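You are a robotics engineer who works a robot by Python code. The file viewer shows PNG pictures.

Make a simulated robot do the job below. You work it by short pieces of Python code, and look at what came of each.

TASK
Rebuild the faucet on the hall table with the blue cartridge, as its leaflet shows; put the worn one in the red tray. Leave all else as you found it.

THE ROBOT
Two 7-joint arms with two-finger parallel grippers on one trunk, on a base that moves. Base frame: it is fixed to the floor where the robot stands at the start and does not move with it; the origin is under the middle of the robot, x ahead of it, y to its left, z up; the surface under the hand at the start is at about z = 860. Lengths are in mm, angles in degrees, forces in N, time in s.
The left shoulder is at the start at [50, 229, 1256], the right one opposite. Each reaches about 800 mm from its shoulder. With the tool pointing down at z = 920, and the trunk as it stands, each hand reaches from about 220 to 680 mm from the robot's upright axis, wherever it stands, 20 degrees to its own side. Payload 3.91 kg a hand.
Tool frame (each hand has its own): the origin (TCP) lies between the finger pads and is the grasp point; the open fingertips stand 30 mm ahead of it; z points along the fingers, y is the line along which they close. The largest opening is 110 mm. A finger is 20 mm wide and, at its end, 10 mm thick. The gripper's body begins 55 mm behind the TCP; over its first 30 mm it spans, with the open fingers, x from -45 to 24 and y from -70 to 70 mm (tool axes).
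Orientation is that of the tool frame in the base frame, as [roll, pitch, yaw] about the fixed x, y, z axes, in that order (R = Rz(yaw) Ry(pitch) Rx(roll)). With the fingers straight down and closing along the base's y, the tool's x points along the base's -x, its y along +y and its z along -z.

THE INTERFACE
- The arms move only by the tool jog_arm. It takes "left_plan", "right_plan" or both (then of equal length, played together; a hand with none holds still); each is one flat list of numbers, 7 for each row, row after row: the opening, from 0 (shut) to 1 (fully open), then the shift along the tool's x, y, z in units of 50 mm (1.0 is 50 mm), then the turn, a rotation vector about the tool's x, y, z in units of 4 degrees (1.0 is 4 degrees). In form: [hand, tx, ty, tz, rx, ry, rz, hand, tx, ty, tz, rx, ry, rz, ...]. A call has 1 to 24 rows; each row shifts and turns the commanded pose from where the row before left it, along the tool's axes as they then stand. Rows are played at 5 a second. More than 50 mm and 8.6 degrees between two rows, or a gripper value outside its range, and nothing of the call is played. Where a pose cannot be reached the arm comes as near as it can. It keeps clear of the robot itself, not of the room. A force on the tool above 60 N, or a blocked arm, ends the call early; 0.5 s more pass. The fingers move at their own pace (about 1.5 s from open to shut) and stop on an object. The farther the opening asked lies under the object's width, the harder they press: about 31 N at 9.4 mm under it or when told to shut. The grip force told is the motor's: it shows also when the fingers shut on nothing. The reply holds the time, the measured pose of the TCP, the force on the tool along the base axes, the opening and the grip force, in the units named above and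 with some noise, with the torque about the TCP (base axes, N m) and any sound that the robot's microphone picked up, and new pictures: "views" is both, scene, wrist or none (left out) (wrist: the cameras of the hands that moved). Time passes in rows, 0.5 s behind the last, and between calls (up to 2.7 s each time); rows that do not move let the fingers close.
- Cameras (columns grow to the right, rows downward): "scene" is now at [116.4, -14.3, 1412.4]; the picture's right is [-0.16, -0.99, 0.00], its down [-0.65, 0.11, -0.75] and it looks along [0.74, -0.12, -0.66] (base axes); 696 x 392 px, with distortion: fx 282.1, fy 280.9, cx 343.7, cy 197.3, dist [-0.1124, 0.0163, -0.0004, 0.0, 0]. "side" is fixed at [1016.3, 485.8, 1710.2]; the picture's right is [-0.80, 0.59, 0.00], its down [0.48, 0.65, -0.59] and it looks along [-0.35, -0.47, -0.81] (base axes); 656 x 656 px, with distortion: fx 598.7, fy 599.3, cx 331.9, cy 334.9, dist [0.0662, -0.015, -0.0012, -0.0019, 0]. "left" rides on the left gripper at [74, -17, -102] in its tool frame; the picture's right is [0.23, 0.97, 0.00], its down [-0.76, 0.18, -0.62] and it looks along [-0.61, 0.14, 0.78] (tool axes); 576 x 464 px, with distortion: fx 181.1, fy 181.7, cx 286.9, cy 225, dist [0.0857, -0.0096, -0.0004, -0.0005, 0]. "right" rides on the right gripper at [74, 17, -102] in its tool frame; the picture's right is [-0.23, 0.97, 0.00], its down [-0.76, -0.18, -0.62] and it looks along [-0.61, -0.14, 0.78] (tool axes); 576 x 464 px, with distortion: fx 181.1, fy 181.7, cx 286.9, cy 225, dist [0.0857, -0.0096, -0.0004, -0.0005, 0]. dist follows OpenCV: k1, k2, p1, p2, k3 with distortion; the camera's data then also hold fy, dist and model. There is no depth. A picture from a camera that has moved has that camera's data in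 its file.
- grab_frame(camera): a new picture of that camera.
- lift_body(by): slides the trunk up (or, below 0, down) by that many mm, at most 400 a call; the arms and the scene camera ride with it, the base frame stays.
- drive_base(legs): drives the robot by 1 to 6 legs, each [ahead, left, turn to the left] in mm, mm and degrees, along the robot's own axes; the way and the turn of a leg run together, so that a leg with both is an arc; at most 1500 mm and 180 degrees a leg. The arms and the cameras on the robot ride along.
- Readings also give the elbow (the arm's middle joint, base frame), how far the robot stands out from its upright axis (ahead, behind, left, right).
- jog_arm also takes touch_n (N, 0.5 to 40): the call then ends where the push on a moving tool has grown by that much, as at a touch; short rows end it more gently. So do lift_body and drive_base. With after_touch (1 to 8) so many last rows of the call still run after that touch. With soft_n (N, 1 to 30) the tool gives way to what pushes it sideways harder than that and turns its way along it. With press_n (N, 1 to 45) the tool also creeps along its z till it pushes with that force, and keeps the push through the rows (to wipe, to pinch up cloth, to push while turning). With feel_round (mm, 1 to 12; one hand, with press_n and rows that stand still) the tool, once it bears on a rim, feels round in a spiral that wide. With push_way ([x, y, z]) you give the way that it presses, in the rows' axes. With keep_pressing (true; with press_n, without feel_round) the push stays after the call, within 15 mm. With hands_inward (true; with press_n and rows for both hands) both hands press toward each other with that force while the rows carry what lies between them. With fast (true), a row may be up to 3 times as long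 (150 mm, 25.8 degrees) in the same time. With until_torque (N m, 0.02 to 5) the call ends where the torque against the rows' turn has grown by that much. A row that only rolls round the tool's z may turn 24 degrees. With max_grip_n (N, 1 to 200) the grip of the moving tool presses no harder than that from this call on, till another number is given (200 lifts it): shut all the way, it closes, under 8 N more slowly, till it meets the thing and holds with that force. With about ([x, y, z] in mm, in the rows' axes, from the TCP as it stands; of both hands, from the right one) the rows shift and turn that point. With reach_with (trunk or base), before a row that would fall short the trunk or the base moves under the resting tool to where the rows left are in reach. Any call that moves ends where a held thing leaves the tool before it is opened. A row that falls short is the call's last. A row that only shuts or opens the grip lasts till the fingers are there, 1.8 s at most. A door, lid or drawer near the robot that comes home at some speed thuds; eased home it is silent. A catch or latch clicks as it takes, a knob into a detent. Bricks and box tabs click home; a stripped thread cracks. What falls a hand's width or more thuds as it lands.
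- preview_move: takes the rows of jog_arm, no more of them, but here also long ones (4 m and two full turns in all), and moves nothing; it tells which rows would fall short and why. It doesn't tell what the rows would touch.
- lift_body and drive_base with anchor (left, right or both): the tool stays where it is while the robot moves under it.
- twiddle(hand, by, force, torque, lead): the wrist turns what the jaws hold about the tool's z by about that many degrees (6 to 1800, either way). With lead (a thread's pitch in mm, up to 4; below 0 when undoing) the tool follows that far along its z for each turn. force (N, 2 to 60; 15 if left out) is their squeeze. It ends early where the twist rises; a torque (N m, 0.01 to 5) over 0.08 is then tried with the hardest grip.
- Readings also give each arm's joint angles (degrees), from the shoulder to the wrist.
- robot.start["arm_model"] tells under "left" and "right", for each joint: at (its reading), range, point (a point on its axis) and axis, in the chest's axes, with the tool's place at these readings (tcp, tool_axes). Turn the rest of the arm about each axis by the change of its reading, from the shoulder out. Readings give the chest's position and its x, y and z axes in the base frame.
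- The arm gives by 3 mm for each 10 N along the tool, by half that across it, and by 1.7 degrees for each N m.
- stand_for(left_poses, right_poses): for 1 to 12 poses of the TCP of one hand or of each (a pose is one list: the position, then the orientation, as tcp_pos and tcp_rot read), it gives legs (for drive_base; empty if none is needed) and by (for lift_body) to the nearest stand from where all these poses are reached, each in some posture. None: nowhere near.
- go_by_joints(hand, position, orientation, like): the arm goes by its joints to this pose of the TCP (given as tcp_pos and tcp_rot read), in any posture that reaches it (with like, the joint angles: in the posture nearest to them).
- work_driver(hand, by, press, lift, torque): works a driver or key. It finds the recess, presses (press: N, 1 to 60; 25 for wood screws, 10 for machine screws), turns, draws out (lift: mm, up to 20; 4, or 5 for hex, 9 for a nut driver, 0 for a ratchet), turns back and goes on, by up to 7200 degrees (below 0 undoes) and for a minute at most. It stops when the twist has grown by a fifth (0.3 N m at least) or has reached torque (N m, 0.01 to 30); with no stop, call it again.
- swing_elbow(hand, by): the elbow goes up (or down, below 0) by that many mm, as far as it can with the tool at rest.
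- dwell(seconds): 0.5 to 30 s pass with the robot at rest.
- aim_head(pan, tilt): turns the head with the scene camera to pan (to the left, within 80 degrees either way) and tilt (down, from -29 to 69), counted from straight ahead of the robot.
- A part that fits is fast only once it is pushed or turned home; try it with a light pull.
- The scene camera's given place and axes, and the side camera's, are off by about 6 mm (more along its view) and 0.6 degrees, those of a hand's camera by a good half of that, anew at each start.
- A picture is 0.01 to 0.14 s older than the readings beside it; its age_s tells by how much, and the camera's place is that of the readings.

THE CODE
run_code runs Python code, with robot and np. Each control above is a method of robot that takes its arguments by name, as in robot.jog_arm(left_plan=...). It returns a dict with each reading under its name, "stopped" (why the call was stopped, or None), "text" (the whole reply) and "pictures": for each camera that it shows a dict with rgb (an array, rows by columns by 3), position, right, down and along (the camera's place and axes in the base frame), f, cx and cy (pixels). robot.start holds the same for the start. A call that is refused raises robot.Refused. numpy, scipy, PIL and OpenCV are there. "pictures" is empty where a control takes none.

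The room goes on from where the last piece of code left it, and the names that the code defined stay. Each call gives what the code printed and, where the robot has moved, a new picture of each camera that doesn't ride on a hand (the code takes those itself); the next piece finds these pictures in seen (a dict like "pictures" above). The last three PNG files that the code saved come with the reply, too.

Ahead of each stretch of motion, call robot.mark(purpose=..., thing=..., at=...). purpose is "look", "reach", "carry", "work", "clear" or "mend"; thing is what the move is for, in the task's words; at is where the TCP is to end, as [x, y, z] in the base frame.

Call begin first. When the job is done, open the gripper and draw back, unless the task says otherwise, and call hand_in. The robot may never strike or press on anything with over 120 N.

Request:
begin()

```text
The code runs in /workdir/runs/start0.
time: 0.0
left_tcp_pos: [405.1, 100.3, 1182.4]
left_tcp_rot: [-179.9, 0.1, -179.9]
left_wrist_force: [0.4, -0.2, 0.2]
left_ft_torque: [0.01, -0.01, -0.02]
left_opening: 109.9
left_grasp_force: 0.0
left_joint angles: [121.1, 32.0, -105.5, 107.2, -64.5, 84.5, -109.6]
left_elbow: [285.5, 378.1, 1393.8]
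right_tcp_pos: [363.7, -201.7, 1141.9]
right_tcp_rot: [-179.9, 0.0, 179.9]
right_wrist_force: [-0.9, -0.1, -0.1]
right_ft_torque: [0.06, -0.03, 0.01]
right_opening: 110.1
right_grasp_force: 0.0
right_joint angles: [77.1, 50.8, -59.2, 123.3, -85.4, 111.7, -108.8]
right_elbow: [255.0, -457.0, 1219.2]
trunk travel left (down, up): [-476.0, 27.0]
robot x, y, heading: [-0.2, 1.6, -0.0]
stands out: [449.0, 295.0, 441.0, 527.0]
chest position: [0.1, -0.8, 1255.1]
chest axes: [[1.0, 0.0, 0.0], [0.0, 1.0, 0.0], [0.0, 0.0, 1.0]]
head pan, tilt: [-9.3, 41.6]
at 0 s; pictures: scene, side
```

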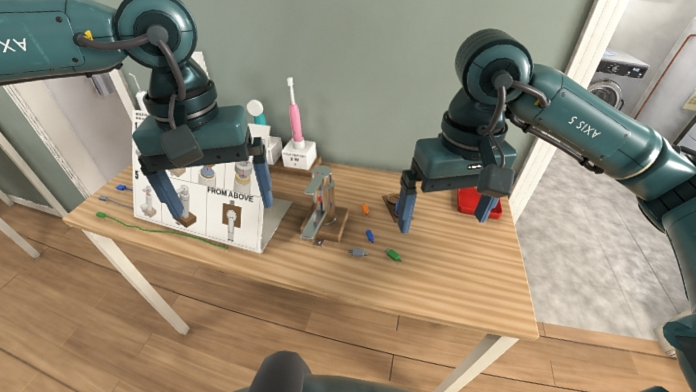

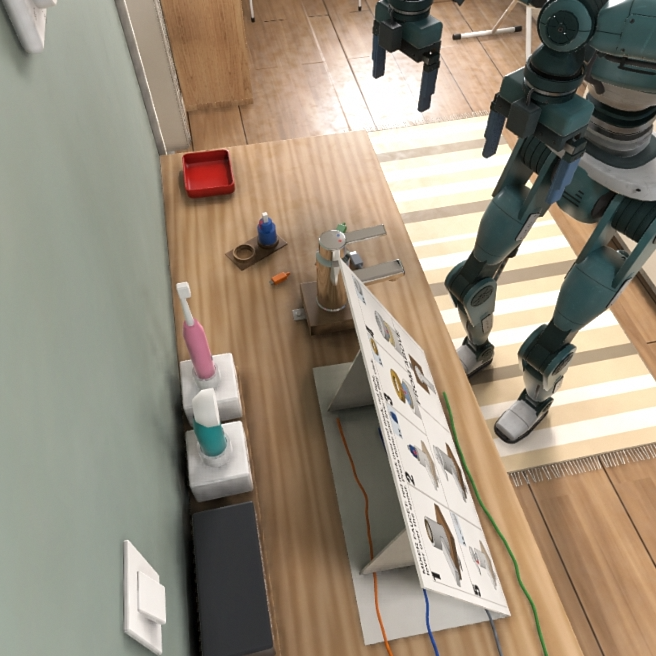

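```python
import cv2, os
from PIL import Image
print(robot.start.keys())
print(robot.start['arm_model'])
def save(p,name,s=2,crop=None):
    a=p['rgb'] if isinstance(p,dict) else p
    if crop: a=a[crop[1]:crop[3],crop[0]:crop[2]]
    a=cv2.resize(np.ascontiguousarray(a),None,fx=s,fy=s,interpolation=cv2.INTER_CUBIC)
    Image.fromarray(a).save(name)
P0={}
for c in ['scene','side','left','right']:
    r=robot.grab_frame(camera=c)
    P0[c]=r['pictures'][c]
    print({k:v for k,v in P0[c].items() if k!='rgb'})
save(P0['left'],'l.png');save(P0['right'],'r.png');save(P0['scene'],'s.png',4,(100,40,440,300))
```

```text
dict_keys(['stopped', 'text', 'time', 'left_tcp_pos', 'left_tcp_rot', 'left_wrist_force', 'left_ft_torque', 'left_opening', 'left_grasp_force', 'left_joint angles', 'left_elbow', 'right_tcp_pos', 'right_tcp_rot', 'right_wrist_force', 'right_ft_torque', 'right_opening', 'right_grasp_force', 'right_joint angles', 'right_elbow', 'trunk travel left (down, up)', 'robot x, y, heading', 'stands out', 'chest position', 'chest axes', 'head pan, tilt', 'pictures', 'arm_model'])
{'left': {'at': [121.14, 31.98, -105.47, 107.16, -64.48, 84.48, -109.56], 'range': [[-66.0, 170.0], [-23.0, 147.0], [-147.0, 147.0], [2.0, 144.0], [-164.0, 164.0], [-115.0, 115.0], [-172.0, 172.0]], 'point': [[50.0, 164.6, 0.0], [50.0, 229.0, 0.0], [117.5, 278.3, 40.8], [286.6, 376.8, 136.7], [336.0, 292.1, 136.2], [404.3, 100.9, 116.7], [404.4, 100.9, 61.7]], 'axis': [[0.0, -1.0, 0.0], [-0.5172, 0.0, 0.8559], [-0.726, -0.5296, -0.4387], [0.3775, 0.2263, -0.8979], [-0.335, 0.9374, 0.0954], [0.9417, 0.3364, 0.0009], [-0.0011, 0.0005, 1.0]], 'slides': [False, False, False, False, False, False, False], 'tcp': [404.5, 100.8, -73.3], 'tool_axes': [[-1.0, -0.0018, -0.0011], [-0.0018, 1.0, -0.0006], [0.0011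, -0.0005, -1.0]]}, 'right': {'at': [77.14, 50.82, -59.23, 123.35, -85.37, 111.68, -108.78], 'range': [[-66.0, 170.0], [-23.0, 147.0], [-147.0, 147.0], [2.0, 144.0], [-164.0, 164.0], [-115.0, 115.0], [-172.0, 172.0]], 'point': [[50.0, -164.6, 0.0], [50.0, -229.0, 0.0], [107.3, -301.1, -13.1], [256.2, -458.4, -36.6], [303.6, -381.0, 0.4], [364.6, -201.5, 75.9], [364.6, -201.5, 20.9]], 'axis': [[0.0, -1.0, 0.0], [-0.2226, 0.0, -0.9749], [0.6159, -0.7751, -0.1406], [-0.1953, -0.3232, 0.926], [0.2989, 0.8796, 0.3701], [-0.9468, 0.3218, -0.0001], [0.0003, 0.0005, -1.0]], 'slides': [False, False, False, False, False, False, False], 'tcp': [364.6, -201.4, -114.1], 'tool_axes': [[-1.0, -0.0001, -0.0003], [-0.0001, 1.0, 0.0005], [0.0003, 0.0005, -1.0]]}}
{'position': array([ 116.4,  -14.3, 1412.4]), 'right': array([-0.1619, -0.9868,  0.    ]), 'down': array([-0.6546,  0.1074, -0.7483]), 'along': array([ 0.7385, -0.1211, -0.6633]), 'f': 282.1, 'cx': 343.7, 'cy': 197.3, 'fy': 280.9, 'dist': array([-0.1124,  0.0163, -0.0004,  0.    ,  0.    ]), 'model': 'radial', 'age_s': 0.045}
{'position': array([1016.3,  485.8, 1710.2]), 'right': array([-0.804 ,  0.5947,  0.    ]), 'down': array([ 0.4817,  0.6511, -0.5865]), 'along': array([-0.3488, -0.4716, -0.8099]), 'f': 598.7, 'cx': 331.9, 'cy': 334.9, 'fy': 599.3, 'dist': array([ 0.0662, -0.015 , -0.0012, -0.0019,  0.    ]), 'model': 'radial', 'age_s': 0.028}
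{'position': array([ 330.2,   82.5, 1284.7]), 'right': array([-2.293e-01,  9.733e-01, -6.000e-04]), 'down': array([0.7607, 0.1796, 0.6238]), 'along': array([ 0.6072,  0.1426, -0.7816]), 'f': 181.1, 'cx': 286.9, 'cy': 225.0, 'fy': 181.7, 'dist': array([ 0.0857, -0.0096, -0.0004, -0.0005,  0.    ]), 'model': 'radial', 'age_s': 0.033}
{'position': array([ 289.7, -183.2, 1243.6]), 'right': array([0.2264, 0.9741, 0.0012]), 'down': array([ 0.7612, -0.1776,  0.6238]), 'along': array([ 0.6078, -0.1403, -0.7816]), 'f': 181.1, 'cx': 286.9, 'cy': 225.0, 'fy': 181.7, 'dist': array([ 0.0857, -0.0096, -0.0004, -0.0005,  0.    ]), 'model': 'radial', 'age_s': 0.019}
at 0 s; pictures: l.png, r.png, s.png
```

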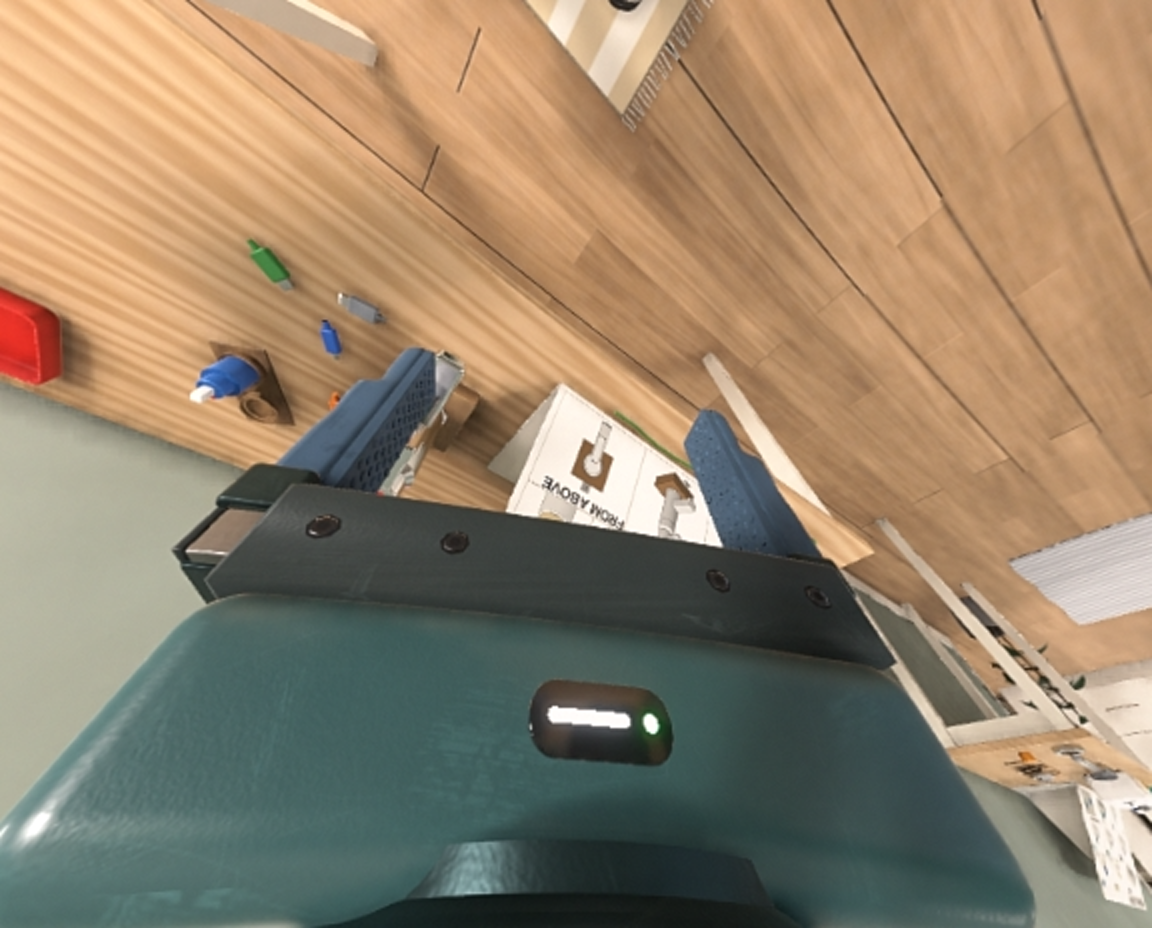

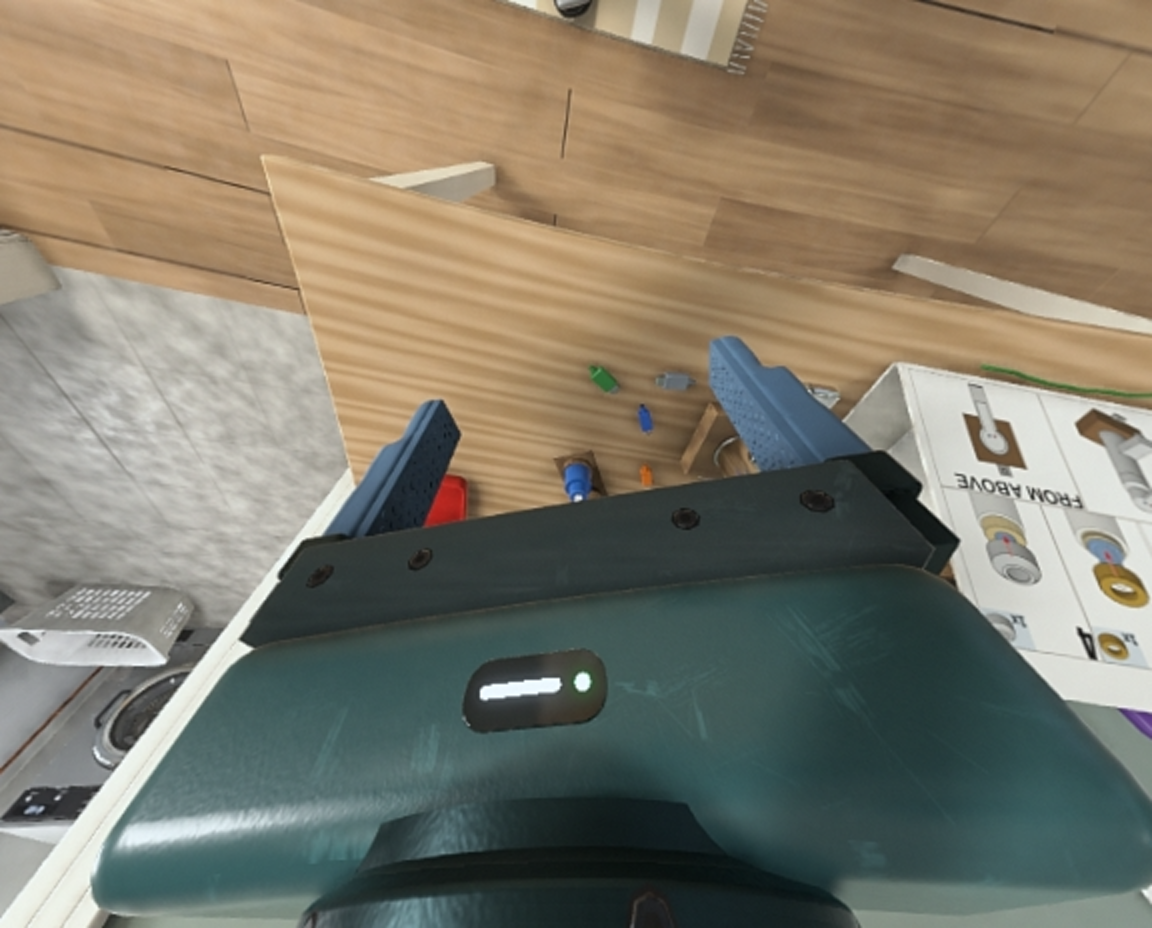

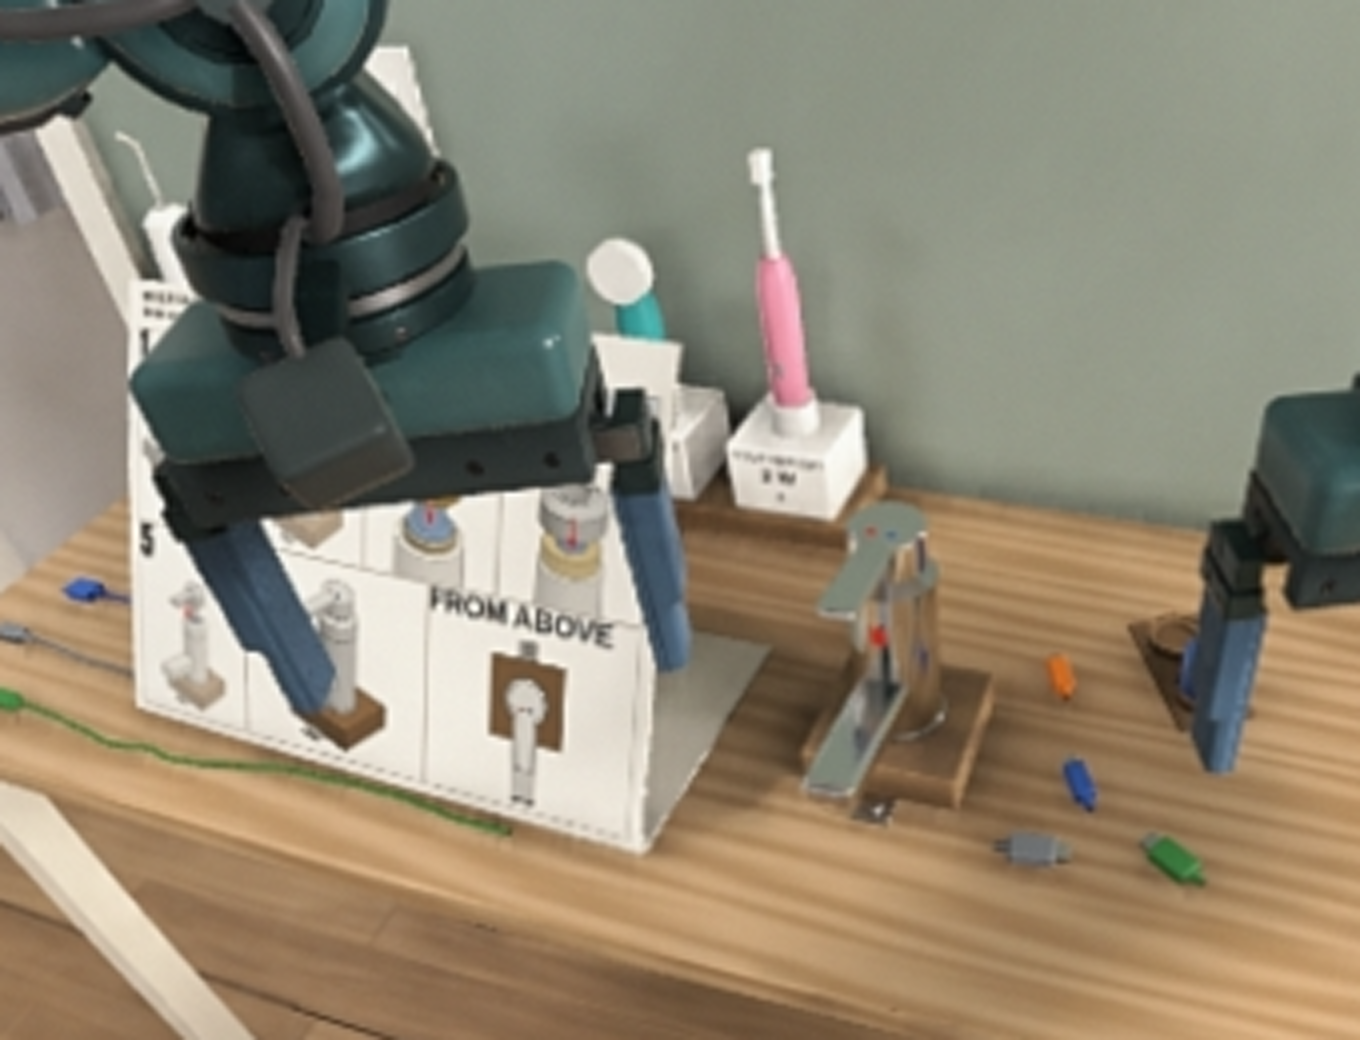

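```python
from scipy.spatial.transform import Rotation as Rot
def K(p): return np.array([[p['f'],0,p['cx']],[0,p.get('fy',p['f']),p['cy']],[0,0,1.]])
def Rc(p): return np.array([p['right'],p['down'],p['along']])
def ray(p,uv):
    n=cv2.undistortPointsIter(np.array([[uv]],float),K(p),np.array(p['dist'],float),None,None,(3,100,1e-9))[0,0]
    d=Rc(p).T@np.array([n[0],n[1],1]); return np.array(p['position'],float),d/np.linalg.norm(d)
def proj(p,X):
    X=np.atleast_2d(np.array(X,float)); c=(X-p['position'])@Rc(p).T
    return cv2.projectPoints(c,np.zeros(3),np.zeros(3),K(p),np.array(p['dist'],float))[0][:,0]
def onz(p,uv,z):
    o,d=ray(p,uv); return o+d*(z-o[2])/d[2]
def tri(*obs):
    A=np.zeros((3,3));b=np.zeros(3);rs=[]
    for p,uv in obs:
        o,d=ray(p,uv);M=np.eye(3)-np.outer(d,d);A+=M;b+=M@o;rs.append((o,M))
    X=np.linalg.solve(A,b); return X.round(1),[round(float(np.linalg.norm(M@(X-o))),1) for o,M in rs]
def grab(c,n=6):
    acc=0
    for i in range(n):
        p=robot.grab_frame(camera=c)['pictures'][c]; acc=acc+p['rgb'].astype(float)
    p=dict(p);p['rgb']=(acc/n).round().astype(np.uint8);return p
def zoom(p,name,crop,s=6,step=10):
    a=p['rgb'][crop[1]:crop[3],crop[0]:crop[2]]
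    a=cv2.resize(np.ascontiguousarray(a),None,fx=s,fy=s,interpolation=cv2.INTER_CUBIC)
    for u in range((crop[0]//step+1)*step,crop[2],step):
        x=int((u-crop[0]+.5)*s);cv2.line(a,(x,0),(x,8),(255,255,0),1);cv2.putText(a,str(u),(x-12,20),0,.38,(255,255,0),1)
    for v in range((crop[1]//step+1)*step,crop[3],step):
        y=int((v-crop[1]+.5)*s);cv2.line(a,(0,y),(8,y),(255,255,0),1);cv2.putText(a,str(v),(10,y+4),0,.38,(255,255,0),1)
    if name: Image.fromarray(a).save(name)
    return a
S0=grab('side');H0=grab('scene');L0=grab('left');R0=grab('right')
print(robot.grab_frame(camera='side')['text'])
src=np.float32([[422,586],[340,260],[422,347],[510,615]])
M=cv2.getPerspectiveTransform(src,np.float32([[20,20],[1220,20],[1220,920],[20,920]]))
Image.fromarray(cv2.warpPerspective(S0['rgb'],M,(1240,940),flags=cv2.INTER_CUBIC)).save('a.png')
zoom(S0,'b.png',(210,190,420,350),6);
```

```text
taken
at 0 s; pictures: a.png, b.png
```

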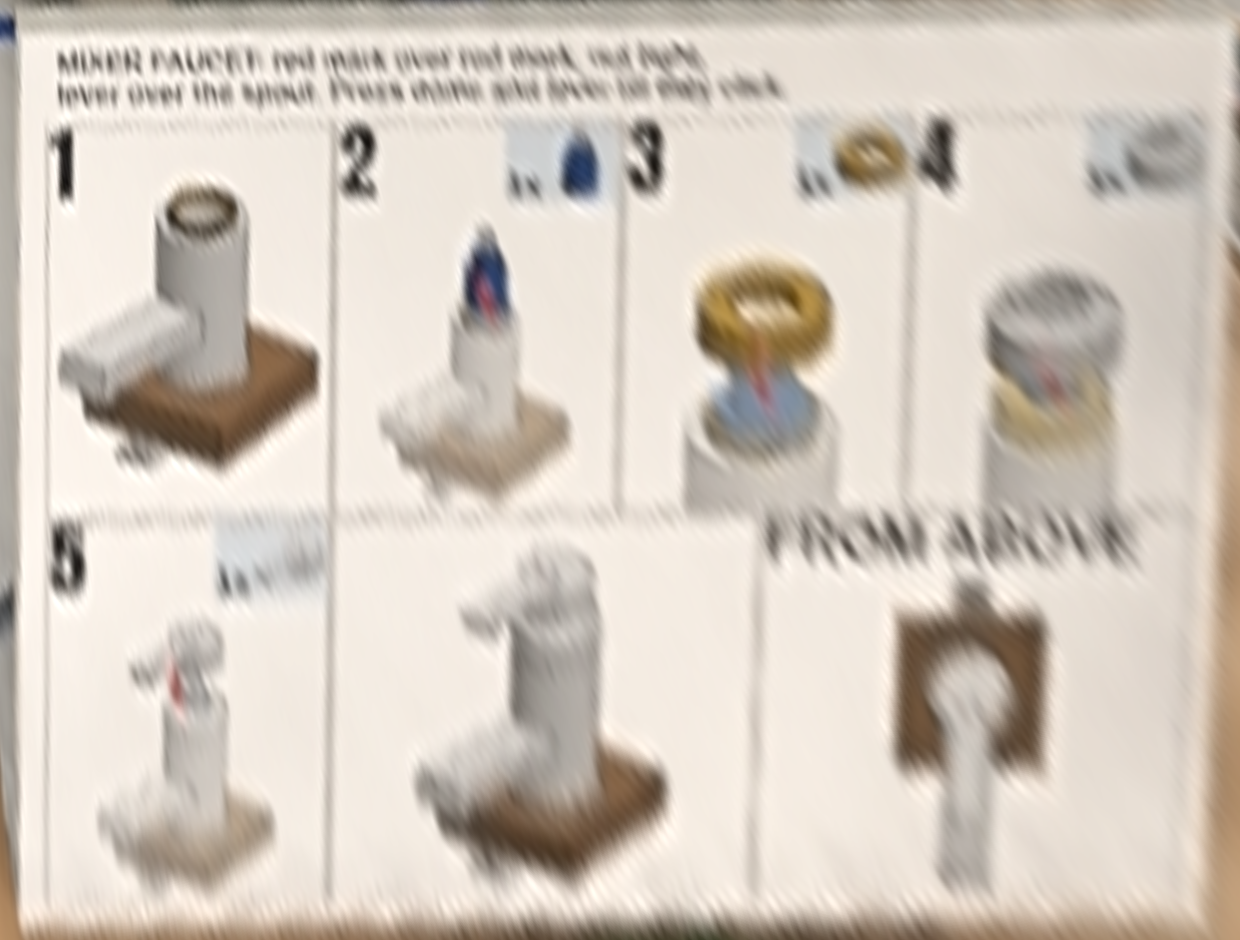

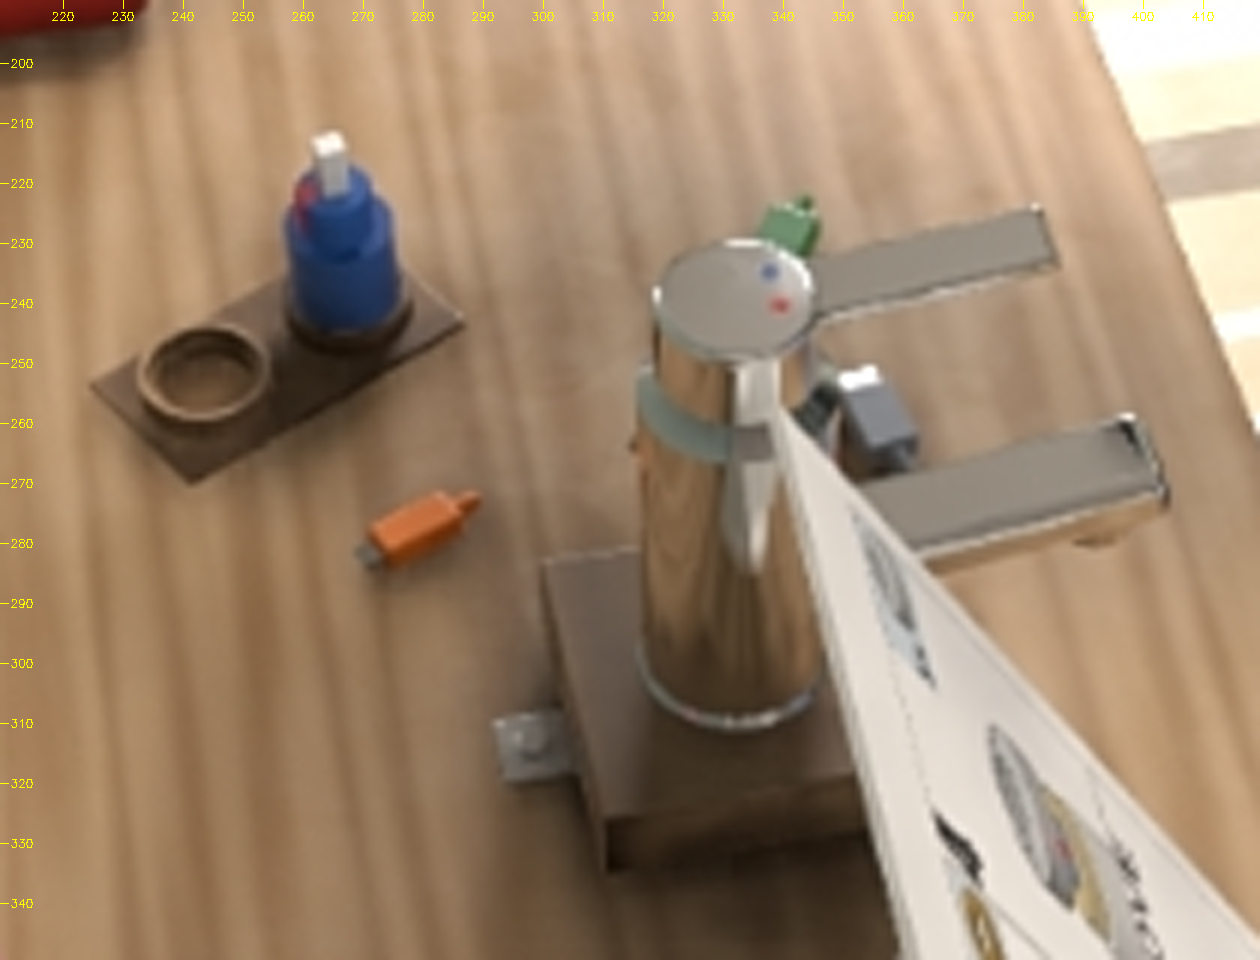

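```python
zoom(H0,'a.png',(280,150,430,270),8);
zoom(L0,'b.png',(80,150,260,270),7);
zoom(R0,'c.png',(260,170,440,270),7);
```

```text
at 0 s; pictures: a.png, b.png, c.png
```

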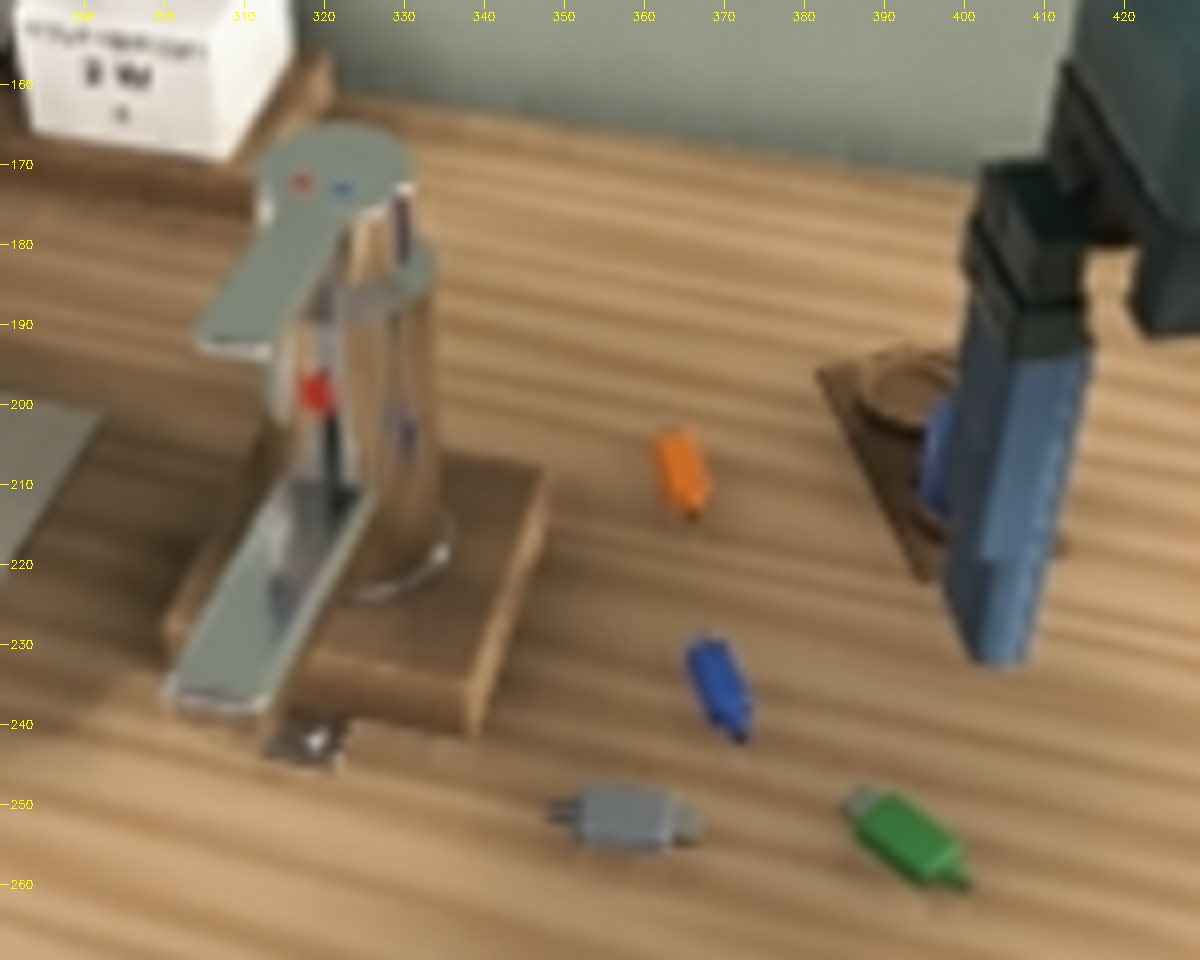

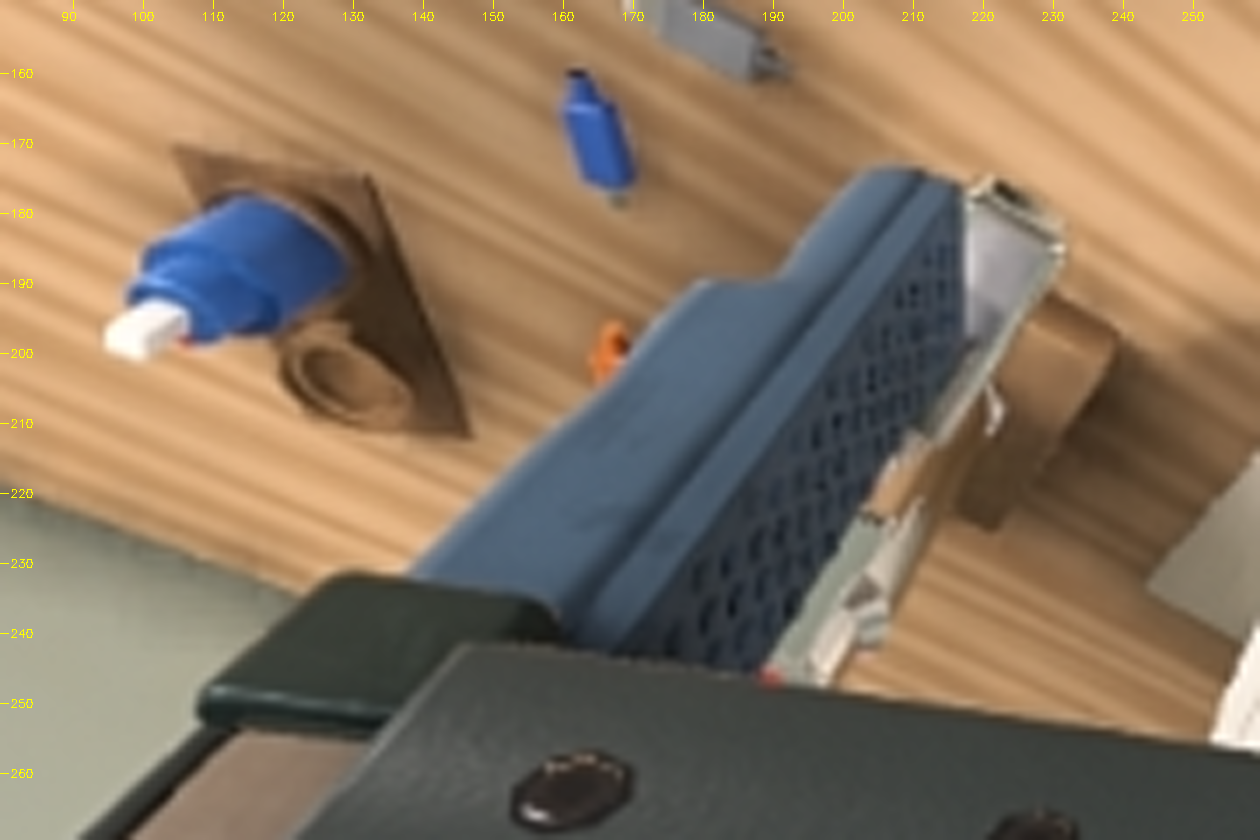

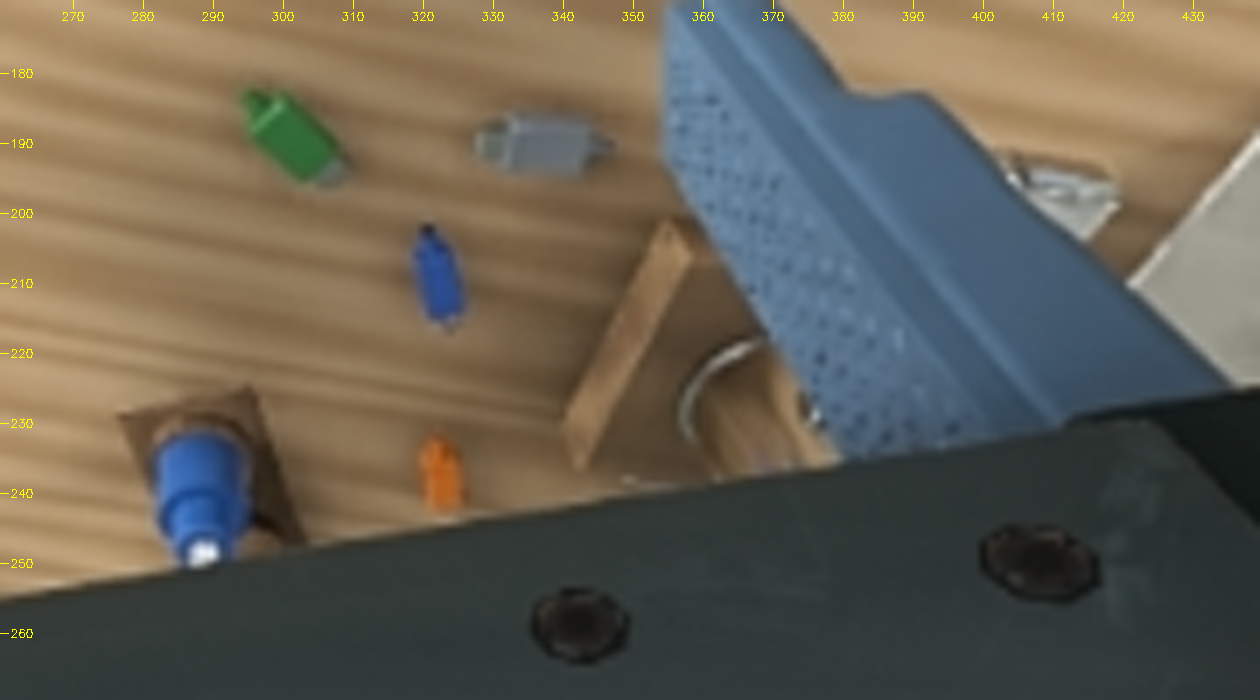

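```python
from scipy.optimize import least_squares
np.set_printoptions(suppress=True,precision=2,linewidth=150)
PIC={'S0':('side',S0),'H0':('scene',H0),'L0':('left',L0),'R0':('right',R0)}
OBS={
'red':{'S0':(339.5,240.3),'H0':(317.25,172.25),'L0':(189.5,246.4)},
'blue':{'S0':(337.7,234.7),'H0':(322.4,173.1)},
'ltop':{'S0':(332,239.3),'H0':(321.4,170.5)},
'ltipR':{'S0':(382.8,223.7),'H0':(313.25,192.9)},
'ltipL':{'S0':(385.8,233.2),'H0':(304.1,192)},
'spR':{'S0':(398.2,258.5),'H0':(312.6,237.25)},
'spL':{'S0':(403.8,270.7),'H0':(300.1,235.75)},
'bBR':{'S0':(300,283.2),'H0':(347.6,207.9),'R0':(342.4,236.4)},
'bFR':{'H0':(338.9,235.1),'R0':(358.1,206.6)},
'bFRb':{'H0':(338.75,241.4),'R0':(354.9,201.2)},
'stem':{'S0':(264.3,213.3),'L0':(97.8,198.1),'R0':(288.5,248.5)},
'orange':{'S0':(278.7,276.5),'H0':(364.9,207.25),'R0':(322.5,238.5)},
'bplug':{'H0':(369.25,234.25),'L0':(164.9,170.6),'R0':(322.2,210.2)},
'gray':{'H0':(357.9,251.4),'R0':(338.1,190.2)},
'green':{'H0':(393,253.5),'R0':(301.6,188.8)},
'h1':{'S0':(241.5,270),'H0':(381.75,196),'L0':(146.6,211.6)},
'h2':{'S0':(287,243.3),'H0':(394.75,222),'L0':(132.1,174.5),'R0':(295.2,224.8)},
'h3':{'L0':(104.5,170.6),'R0':(276.5,228.8)},
'ring':{'S0':(243.5,251.5),'L0':(128.8,204.5)},
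}
CAMS=['side','scene','left','right']
COR={c:np.zeros(6) for c in CAMS}
def cor(p,c,v=None):
    v=COR[c] if v is None else v
    R=Rc(p);q=dict(p);q['position']=np.array(p['position'])+R.T@v[:3]
    R2=Rot.from_rotvec(np.radians(v[3:])).as_matrix()@R
    q['right'],q['down'],q['along']=R2;return q
def BA(verbose=True):
    names=[n for n in OBS if len(OBS[n])>1]
    X0=np.array([tri(*[(PIC[k][1],uv) for k,uv in OBS[n].items()])[0] for n in names])
    sig={'side':[3,3,5,.35,.35,.35],'scene':[3,3,5,.35,.35,.35],'left':[1.8,1.8,3,.2,.2,.2],'right':[1.8,1.8,3,.2,.2,.2]}
    def f(x):
        cs={c:x[6*i:6*i+6] for i,c in enumerate(CAMS)};X=x[24:].reshape(-1,3)
        r=[cs[c]/np.array(sig[c]) for c in CAMS]
        for k,(c,p) in PIC.items():
            idx=[i for i,n in enumerate(names) if k in OBS[n]]
            if not idx: continue
            r.append(((proj(cor(p,c,cs[c]),X[idx])-np.array([OBS[names[i]][k] for i in idx]))/.5).ravel())
        return np.concatenate(r)
    s=least_squares(f,np.r_[np.zeros(24),X0.ravel()],loss='soft_l1',f_scale=2)
    for i,c in enumerate(CAMS): COR[c]=s.x[6*i:6*i+6]
    PT={n:s.x[24:].reshape(-1,3)[i] for i,n in enumerate(names)}
    if verbose:
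        print(COR)
        for i,n in enumerate(names): print(n,X0[i],PT[n],{k:round(float(np.linalg.norm(proj(cor(PIC[k][1],PIC[k][0]),PT[n])[0]-uv)),1) for k,uv in OBS[n].items()})
    return PT
PT=BA()
Sc=cor(S0,'side');Hc=cor(H0,'scene')
print('tray',[onz(Sc,uv,885) for uv in [(182,153),(230,148),(235,186),(184,193)]])
print('leaflet top R',tri((Sc,(340,260)),(Hc,(270,126))),'bottom R',tri((Sc,(422,347)),(Hc,(261,253))), 'topL',tri((Sc,(422,586)),(Hc,(133,110))))
print('table',[onz(Sc,uv,860) for uv in [(161,155),(368,131),(500,470)]],[onz(Hc,uv,860) for uv in [(538,338),(63,220),(330,164)]])
print('toothbrush top',tri((Sc,(183,285)),(Hc,(290,78))))
```

```text
{'side': array([-0.83,  0.39,  0.96,  0.51,  0.02,  0.17]), 'scene': array([ 0.61,  2.42,  3.63,  0.59, -0.04, -0.27]), 'left': array([ 0.9 , -0.86, -0.67, -0.08,  0.05, -0.02]), 'right': array([-0.11,  1.89, -1.36,  0.19,  0.01,  0.07])}
red [ 612.6  -38.  1044.2] [ 615.53  -39.09 1034.49] {'S0': 0.3, 'H0': 0.2, 'L0': 0.4}
blue [ 609.4  -48.7 1047. ] [ 610.77  -49.71 1034.56] {'S0': 0.1, 'H0': 0.1}
ltop [ 621.4  -47.5 1045.4] [ 622.81  -48.54 1032.79] {'S0': 0.0, 'H0': 0.0}
ltipR [ 540.9  -23.1 1051.3] [ 542.08  -23.54 1039.38] {'S0': 0.2, 'H0': 0.3}
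ltipL [ 549.    -5.5 1049.4] [ 550.17   -5.83 1037.57] {'S0': 0.1, 'H0': 0.2}
spR [506.7 -12.7 959.4] [507.62 -12.75 946.12] {'S0': 0.2, 'H0': 0.2}
spL [516.1  13.2 958. ] [517.07  13.37 944.96] {'S0': 0.1, 'H0': 0.2}
bBR [ 642.  -113.6  893. ] [ 646.55 -112.94  882.86] {'S0': 0.1, 'H0': 0.0, 'R0': 0.1}
bFR [551.5 -75.7 895.6] [554.96 -75.   886.32] {'H0': 0.3, 'R0': 0.3}
bFRb [552.6 -75.5 870.6] [557.09 -74.58 859.46] {'H0': 0.2, 'R0': 0.2}
stem [ 618.2 -256.2  932.1] [ 624.68 -256.93  928.6 ] {'S0': 0.6, 'L0': 0.6, 'R0': 3.4}
orange [ 655.9 -164.2  874.4] [ 660.61 -164.08  863.42] {'S0': 0.1, 'H0': 0.0, 'R0': 0.1}
bplug [ 564.3 -153.5  866.7] [ 564.63 -154.39  861.5 ] {'H0': 0.2, 'L0': 0.1, 'R0': 0.1}
gray [ 507.  -114.2  881.7] [ 513.42 -113.86  866.57] {'H0': 0.1, 'R0': 0.1}
green [ 479.7 -190.8  892.1] [ 491.8  -194.58  866.29] {'H0': 0.4, 'R0': 0.4}
h1 [ 701.6 -221.5  869.9] [ 704.97 -224.92  855.69] {'S0': 0.1, 'H0': 0.4, 'L0': 0.2}
h2 [ 593.9 -228.9  867.8] [ 597.72 -231.    856.75] {'S0': 0.2, 'H0': 0.4, 'L0': 0.4, 'R0': 0.5}
h3 [ 602.8 -285.6  853.7] [ 602.35 -285.6   855.76] {'L0': 0.0, 'R0': 0.0}
ring [ 677.2 -250.8  876.9] [ 681.3  -253.53  866.32] {'S0': 0.0, 'L0': 0.0}
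tray [array([ 644.75, -554.69,  885.  ]), array([ 553.83, -510.29,  885.  ]), array([ 607.67, -401.29,  885.  ]), array([ 701.16, -442.73,  885.  ])]
leaflet top R (array([ 686.8,   53.7, 1118.6]), [1.8, 1.8]) bottom R (array([549.6, 113.9, 862.4]), [1.4, 1.4]) topL (array([ 868.9,  426.3, 1118.4]), [0.1, 0.1])
table [array([ 673.56, -606.33,  860.  ]), array([ 255.8, -408.5,  860. ]), array([602.4 , 347.28, 860.  ])] [array([ 241.39, -422.01,  860.  ]), array([755.91, 730.74, 860.  ]), array([886.9 , -96.12, 860.  ])]
toothbrush top (array([ 883.2,    1.9, 1154.4]), [0.9, 0.9])
at 0 s; pictures: none, as the robot has not moved
```

```python
def ony(p,uv,y):
    o,d=ray(p,uv); return o+d*(y-o[1])/d[1]
print('toes',onz(Sc,(497,430),20),onz(Sc,(457,358),20))
print('R knee',ony(Sc,(447,275),-100),'R thigh',ony(Sc,(490,205),-100),'L knee',ony(Sc,(520,360),100),'L thigh',ony(Sc,(585,255),100))
AM=robot.start['arm_model']
def FK(h,q):
    m=AM[h];R=np.eye(3);t=np.zeros(3);pts=[]
    for i in range(7):
        Ri=Rot.from_rotvec(np.radians(q[i]-m['at'][i])*np.array(m['axis'][i])/np.linalg.norm(m['axis'][i])).as_matrix();p=np.array(m['point'][i])
        pts.append(R@p+t); t=R@(p-Ri@p)+t;R=R@Ri
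    return R@np.array(m['tcp'])+t,R@np.array(m['tool_axes']).T,pts
def Rdown(psi): # psi: heading that the hand faces (camera behind it)
    return Rot.from_euler('xyz',[180,0,180+psi],degrees=True).as_matrix()
def IK(h,p,R,q0=None):
    m=AM[h];q0=np.array(m['at'] if q0 is None else q0,float);lo,hi=np.array(m['range']).T
    def f(q):
        a,B,_=FK(h,q);return np.r_[a-p,300*Rot.from_matrix(B@R.T).as_rotvec(),.02*(q-q0)[:6]]
    s=least_squares(f,np.clip(q0,lo+4,hi-4),bounds=(lo+3,hi-3));return s.x.round(0),round(np.linalg.norm(s.fun[:6]),1),FK(h,s.x)[2][3].round(0)
for A,B in [(130,100),(150,110)]:
    print(A,B)
    for h,n,a,b,z,psi in [('left','lever',588,210,1040,0),('left','lever up',588,210,1100,0),('right','nut',588,210,1010,0),('right','up',588,210,1100,0),('right','cart',678,21,920,-154),('right','tray',755,-165,925,-20),('right','park',520,-60,895,0)]:
        print(h,n,IK(h,np.array([a-A,b-B,z-1255.]),Rdown(psi)))
print(robot.stand_for(left_poses=[[623,-48,1040,180,0,157]],right_poses=[[623,-48,1010,180,0,157],[623,-48,1100,180,0,157],[628,-257,920,180,0,3],[627,-477,925,180,0,140]])['text'])
```

```text
toes [105.12 113.34  20.  ] [  20.73 -154.63   20.  ]
R knee [ 250.97 -100.    648.73] R thigh [ 162.81 -100.    815.36] L knee [140.71 100.   433.16] L thigh [ 74.59 100.   775.29]
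130 100
left lever (array([ 106.,   29., -115.,   99.,  -78.,   71., -114.]), np.float64(0.0), array([322., 361.,  69.]))
left lever up (array([ 112.,   29., -112.,   99.,  -73.,   77., -116.]), np.float64(0.0), array([312., 365.,  97.]))
right nut (array([  76.,   -8.,  -80.,   66., -108.,   95., -108.]), np.float64(0.0), array([ 346., -168.,  -73.]))
right up (array([  85.,   -8.,  -75.,   67., -101.,  102., -107.]), np.float64(0.0), array([ 353., -166.,  -23.]))
right cart (array([  67.,   14.,  -78.,   63., -112.,   85.,   22.]), np.float64(0.0), array([ 333., -287., -114.]))
right tray (array([  72.,   20.,  -74.,   36., -107.,   81., -146.]), np.float64(0.0), array([ 334., -319.,  -89.]))
right park (array([  54.,   42.,  -78.,  109., -119.,   86., -115.]), np.float64(0.0), array([ 248., -423., -139.]))
150 110
left lever (array([ 106.,   28., -115.,  103.,  -79.,   71., -110.]), np.float64(0.0), array([322., 360.,  71.]))
left lever up (array([ 112.,   29., -111.,  103.,  -73.,   76., -112.]), np.float64(0.0), array([311., 365.,  99.]))
right nut (array([  75.,   -4.,  -80.,   74., -108.,   96., -104.]), np.float64(0.0), array([ 347., -186.,  -79.]))
right up (array([  84.,   -5.,  -75.,   74., -101.,  103., -102.]), np.float64(0.0), array([ 356., -182.,  -29.]))
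right cart (array([  66.,   19.,  -78.,   71., -113.,   86.,   25.]), np.float64(0.0), array([ 325., -310., -119.]))
right tray (array([  69.,   27.,  -73.,   48., -108.,   83., -141.]), np.float64(0.0), array([ 318., -353.,  -96.]))
right park (array([  53.,   46.,  -79.,  114., -120.,   86., -113.]), np.float64(0.0), array([ 236., -437., -137.]))
legs: [[225.0, 0.0, 0.0]]
by: 0.0
at 0 s; pictures: scene, side
```

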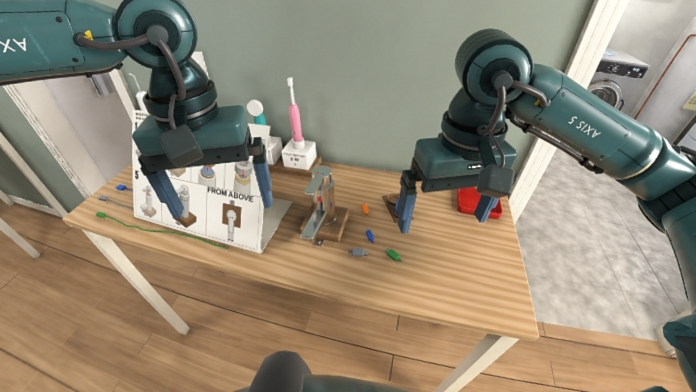

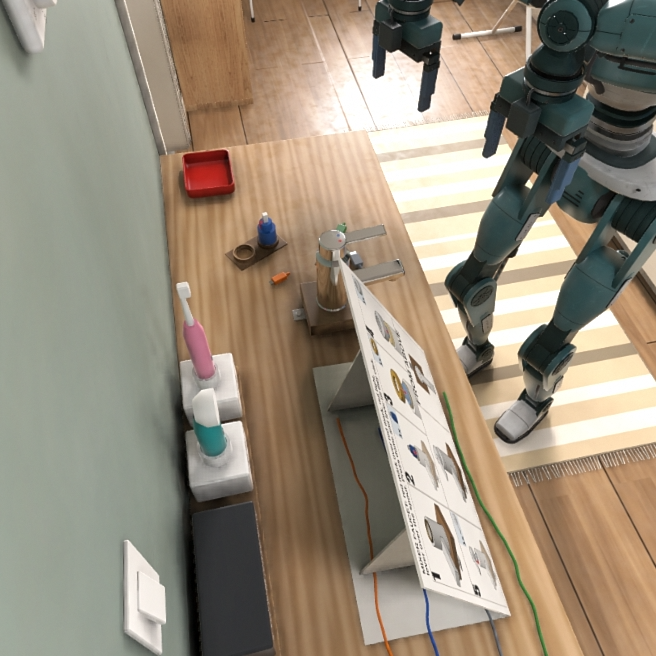

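```python
robot.mark(purpose='reach',thing='faucet lever',at=[594,-30,1182])
r=robot.drive_base(legs=[[172,80,-24]]);print(r['text']);LAST=r
H1=grab('scene');L1=grab('left');R1=grab('right');S1=grab('side')
save(L1,'a.png');save(R1,'b.png');save(H1,'c.png')
```

```text
time: 2.0
left_tcp_pos: [590.5, -30.5, 1182.2]
left_tcp_rot: [180.0, 0.0, 156.2]
left_wrist_force: [0.6, 0.3, 0.4]
left_ft_torque: [0.0, -0.01, 0.0]
left_opening: 109.9
left_grasp_force: 0.1
left_joint angles: [121.1, 32.0, -105.5, 107.2, -64.5, 84.5, -109.6]
left_elbow: [594.9, 270.1, 1395.6]
right_tcp_pos: [432.4, -290.1, 1141.7]
right_tcp_rot: [179.9, -0.1, 156.1]
right_wrist_force: [0.1, 0.3, 0.3]
right_ft_torque: [-0.02, -0.03, 0.01]
right_opening: 110.1
right_grasp_force: 0.0
right_joint angles: [77.1, 50.8, -59.2, 123.4, -85.4, 111.7, -108.8]
right_elbow: [228.6, -477.1, 1220.6]
trunk travel left (down, up): [-476.0, 27.0]
robot x, y, heading: [177.7, 43.0, -24.0]
stands out: [450.0, 295.0, 441.0, 527.0]
chest position: [181.3, 41.6, 1257.4]
chest axes: [[0.9144, -0.4049, -0.0004], [0.4049, 0.9144, 0.0], [0.0004, -0.0001, 1.0]]
head pan, tilt: [-9.3, 41.6]
at 2 s; pictures: scene, side, a.png, b.png, c.png
```

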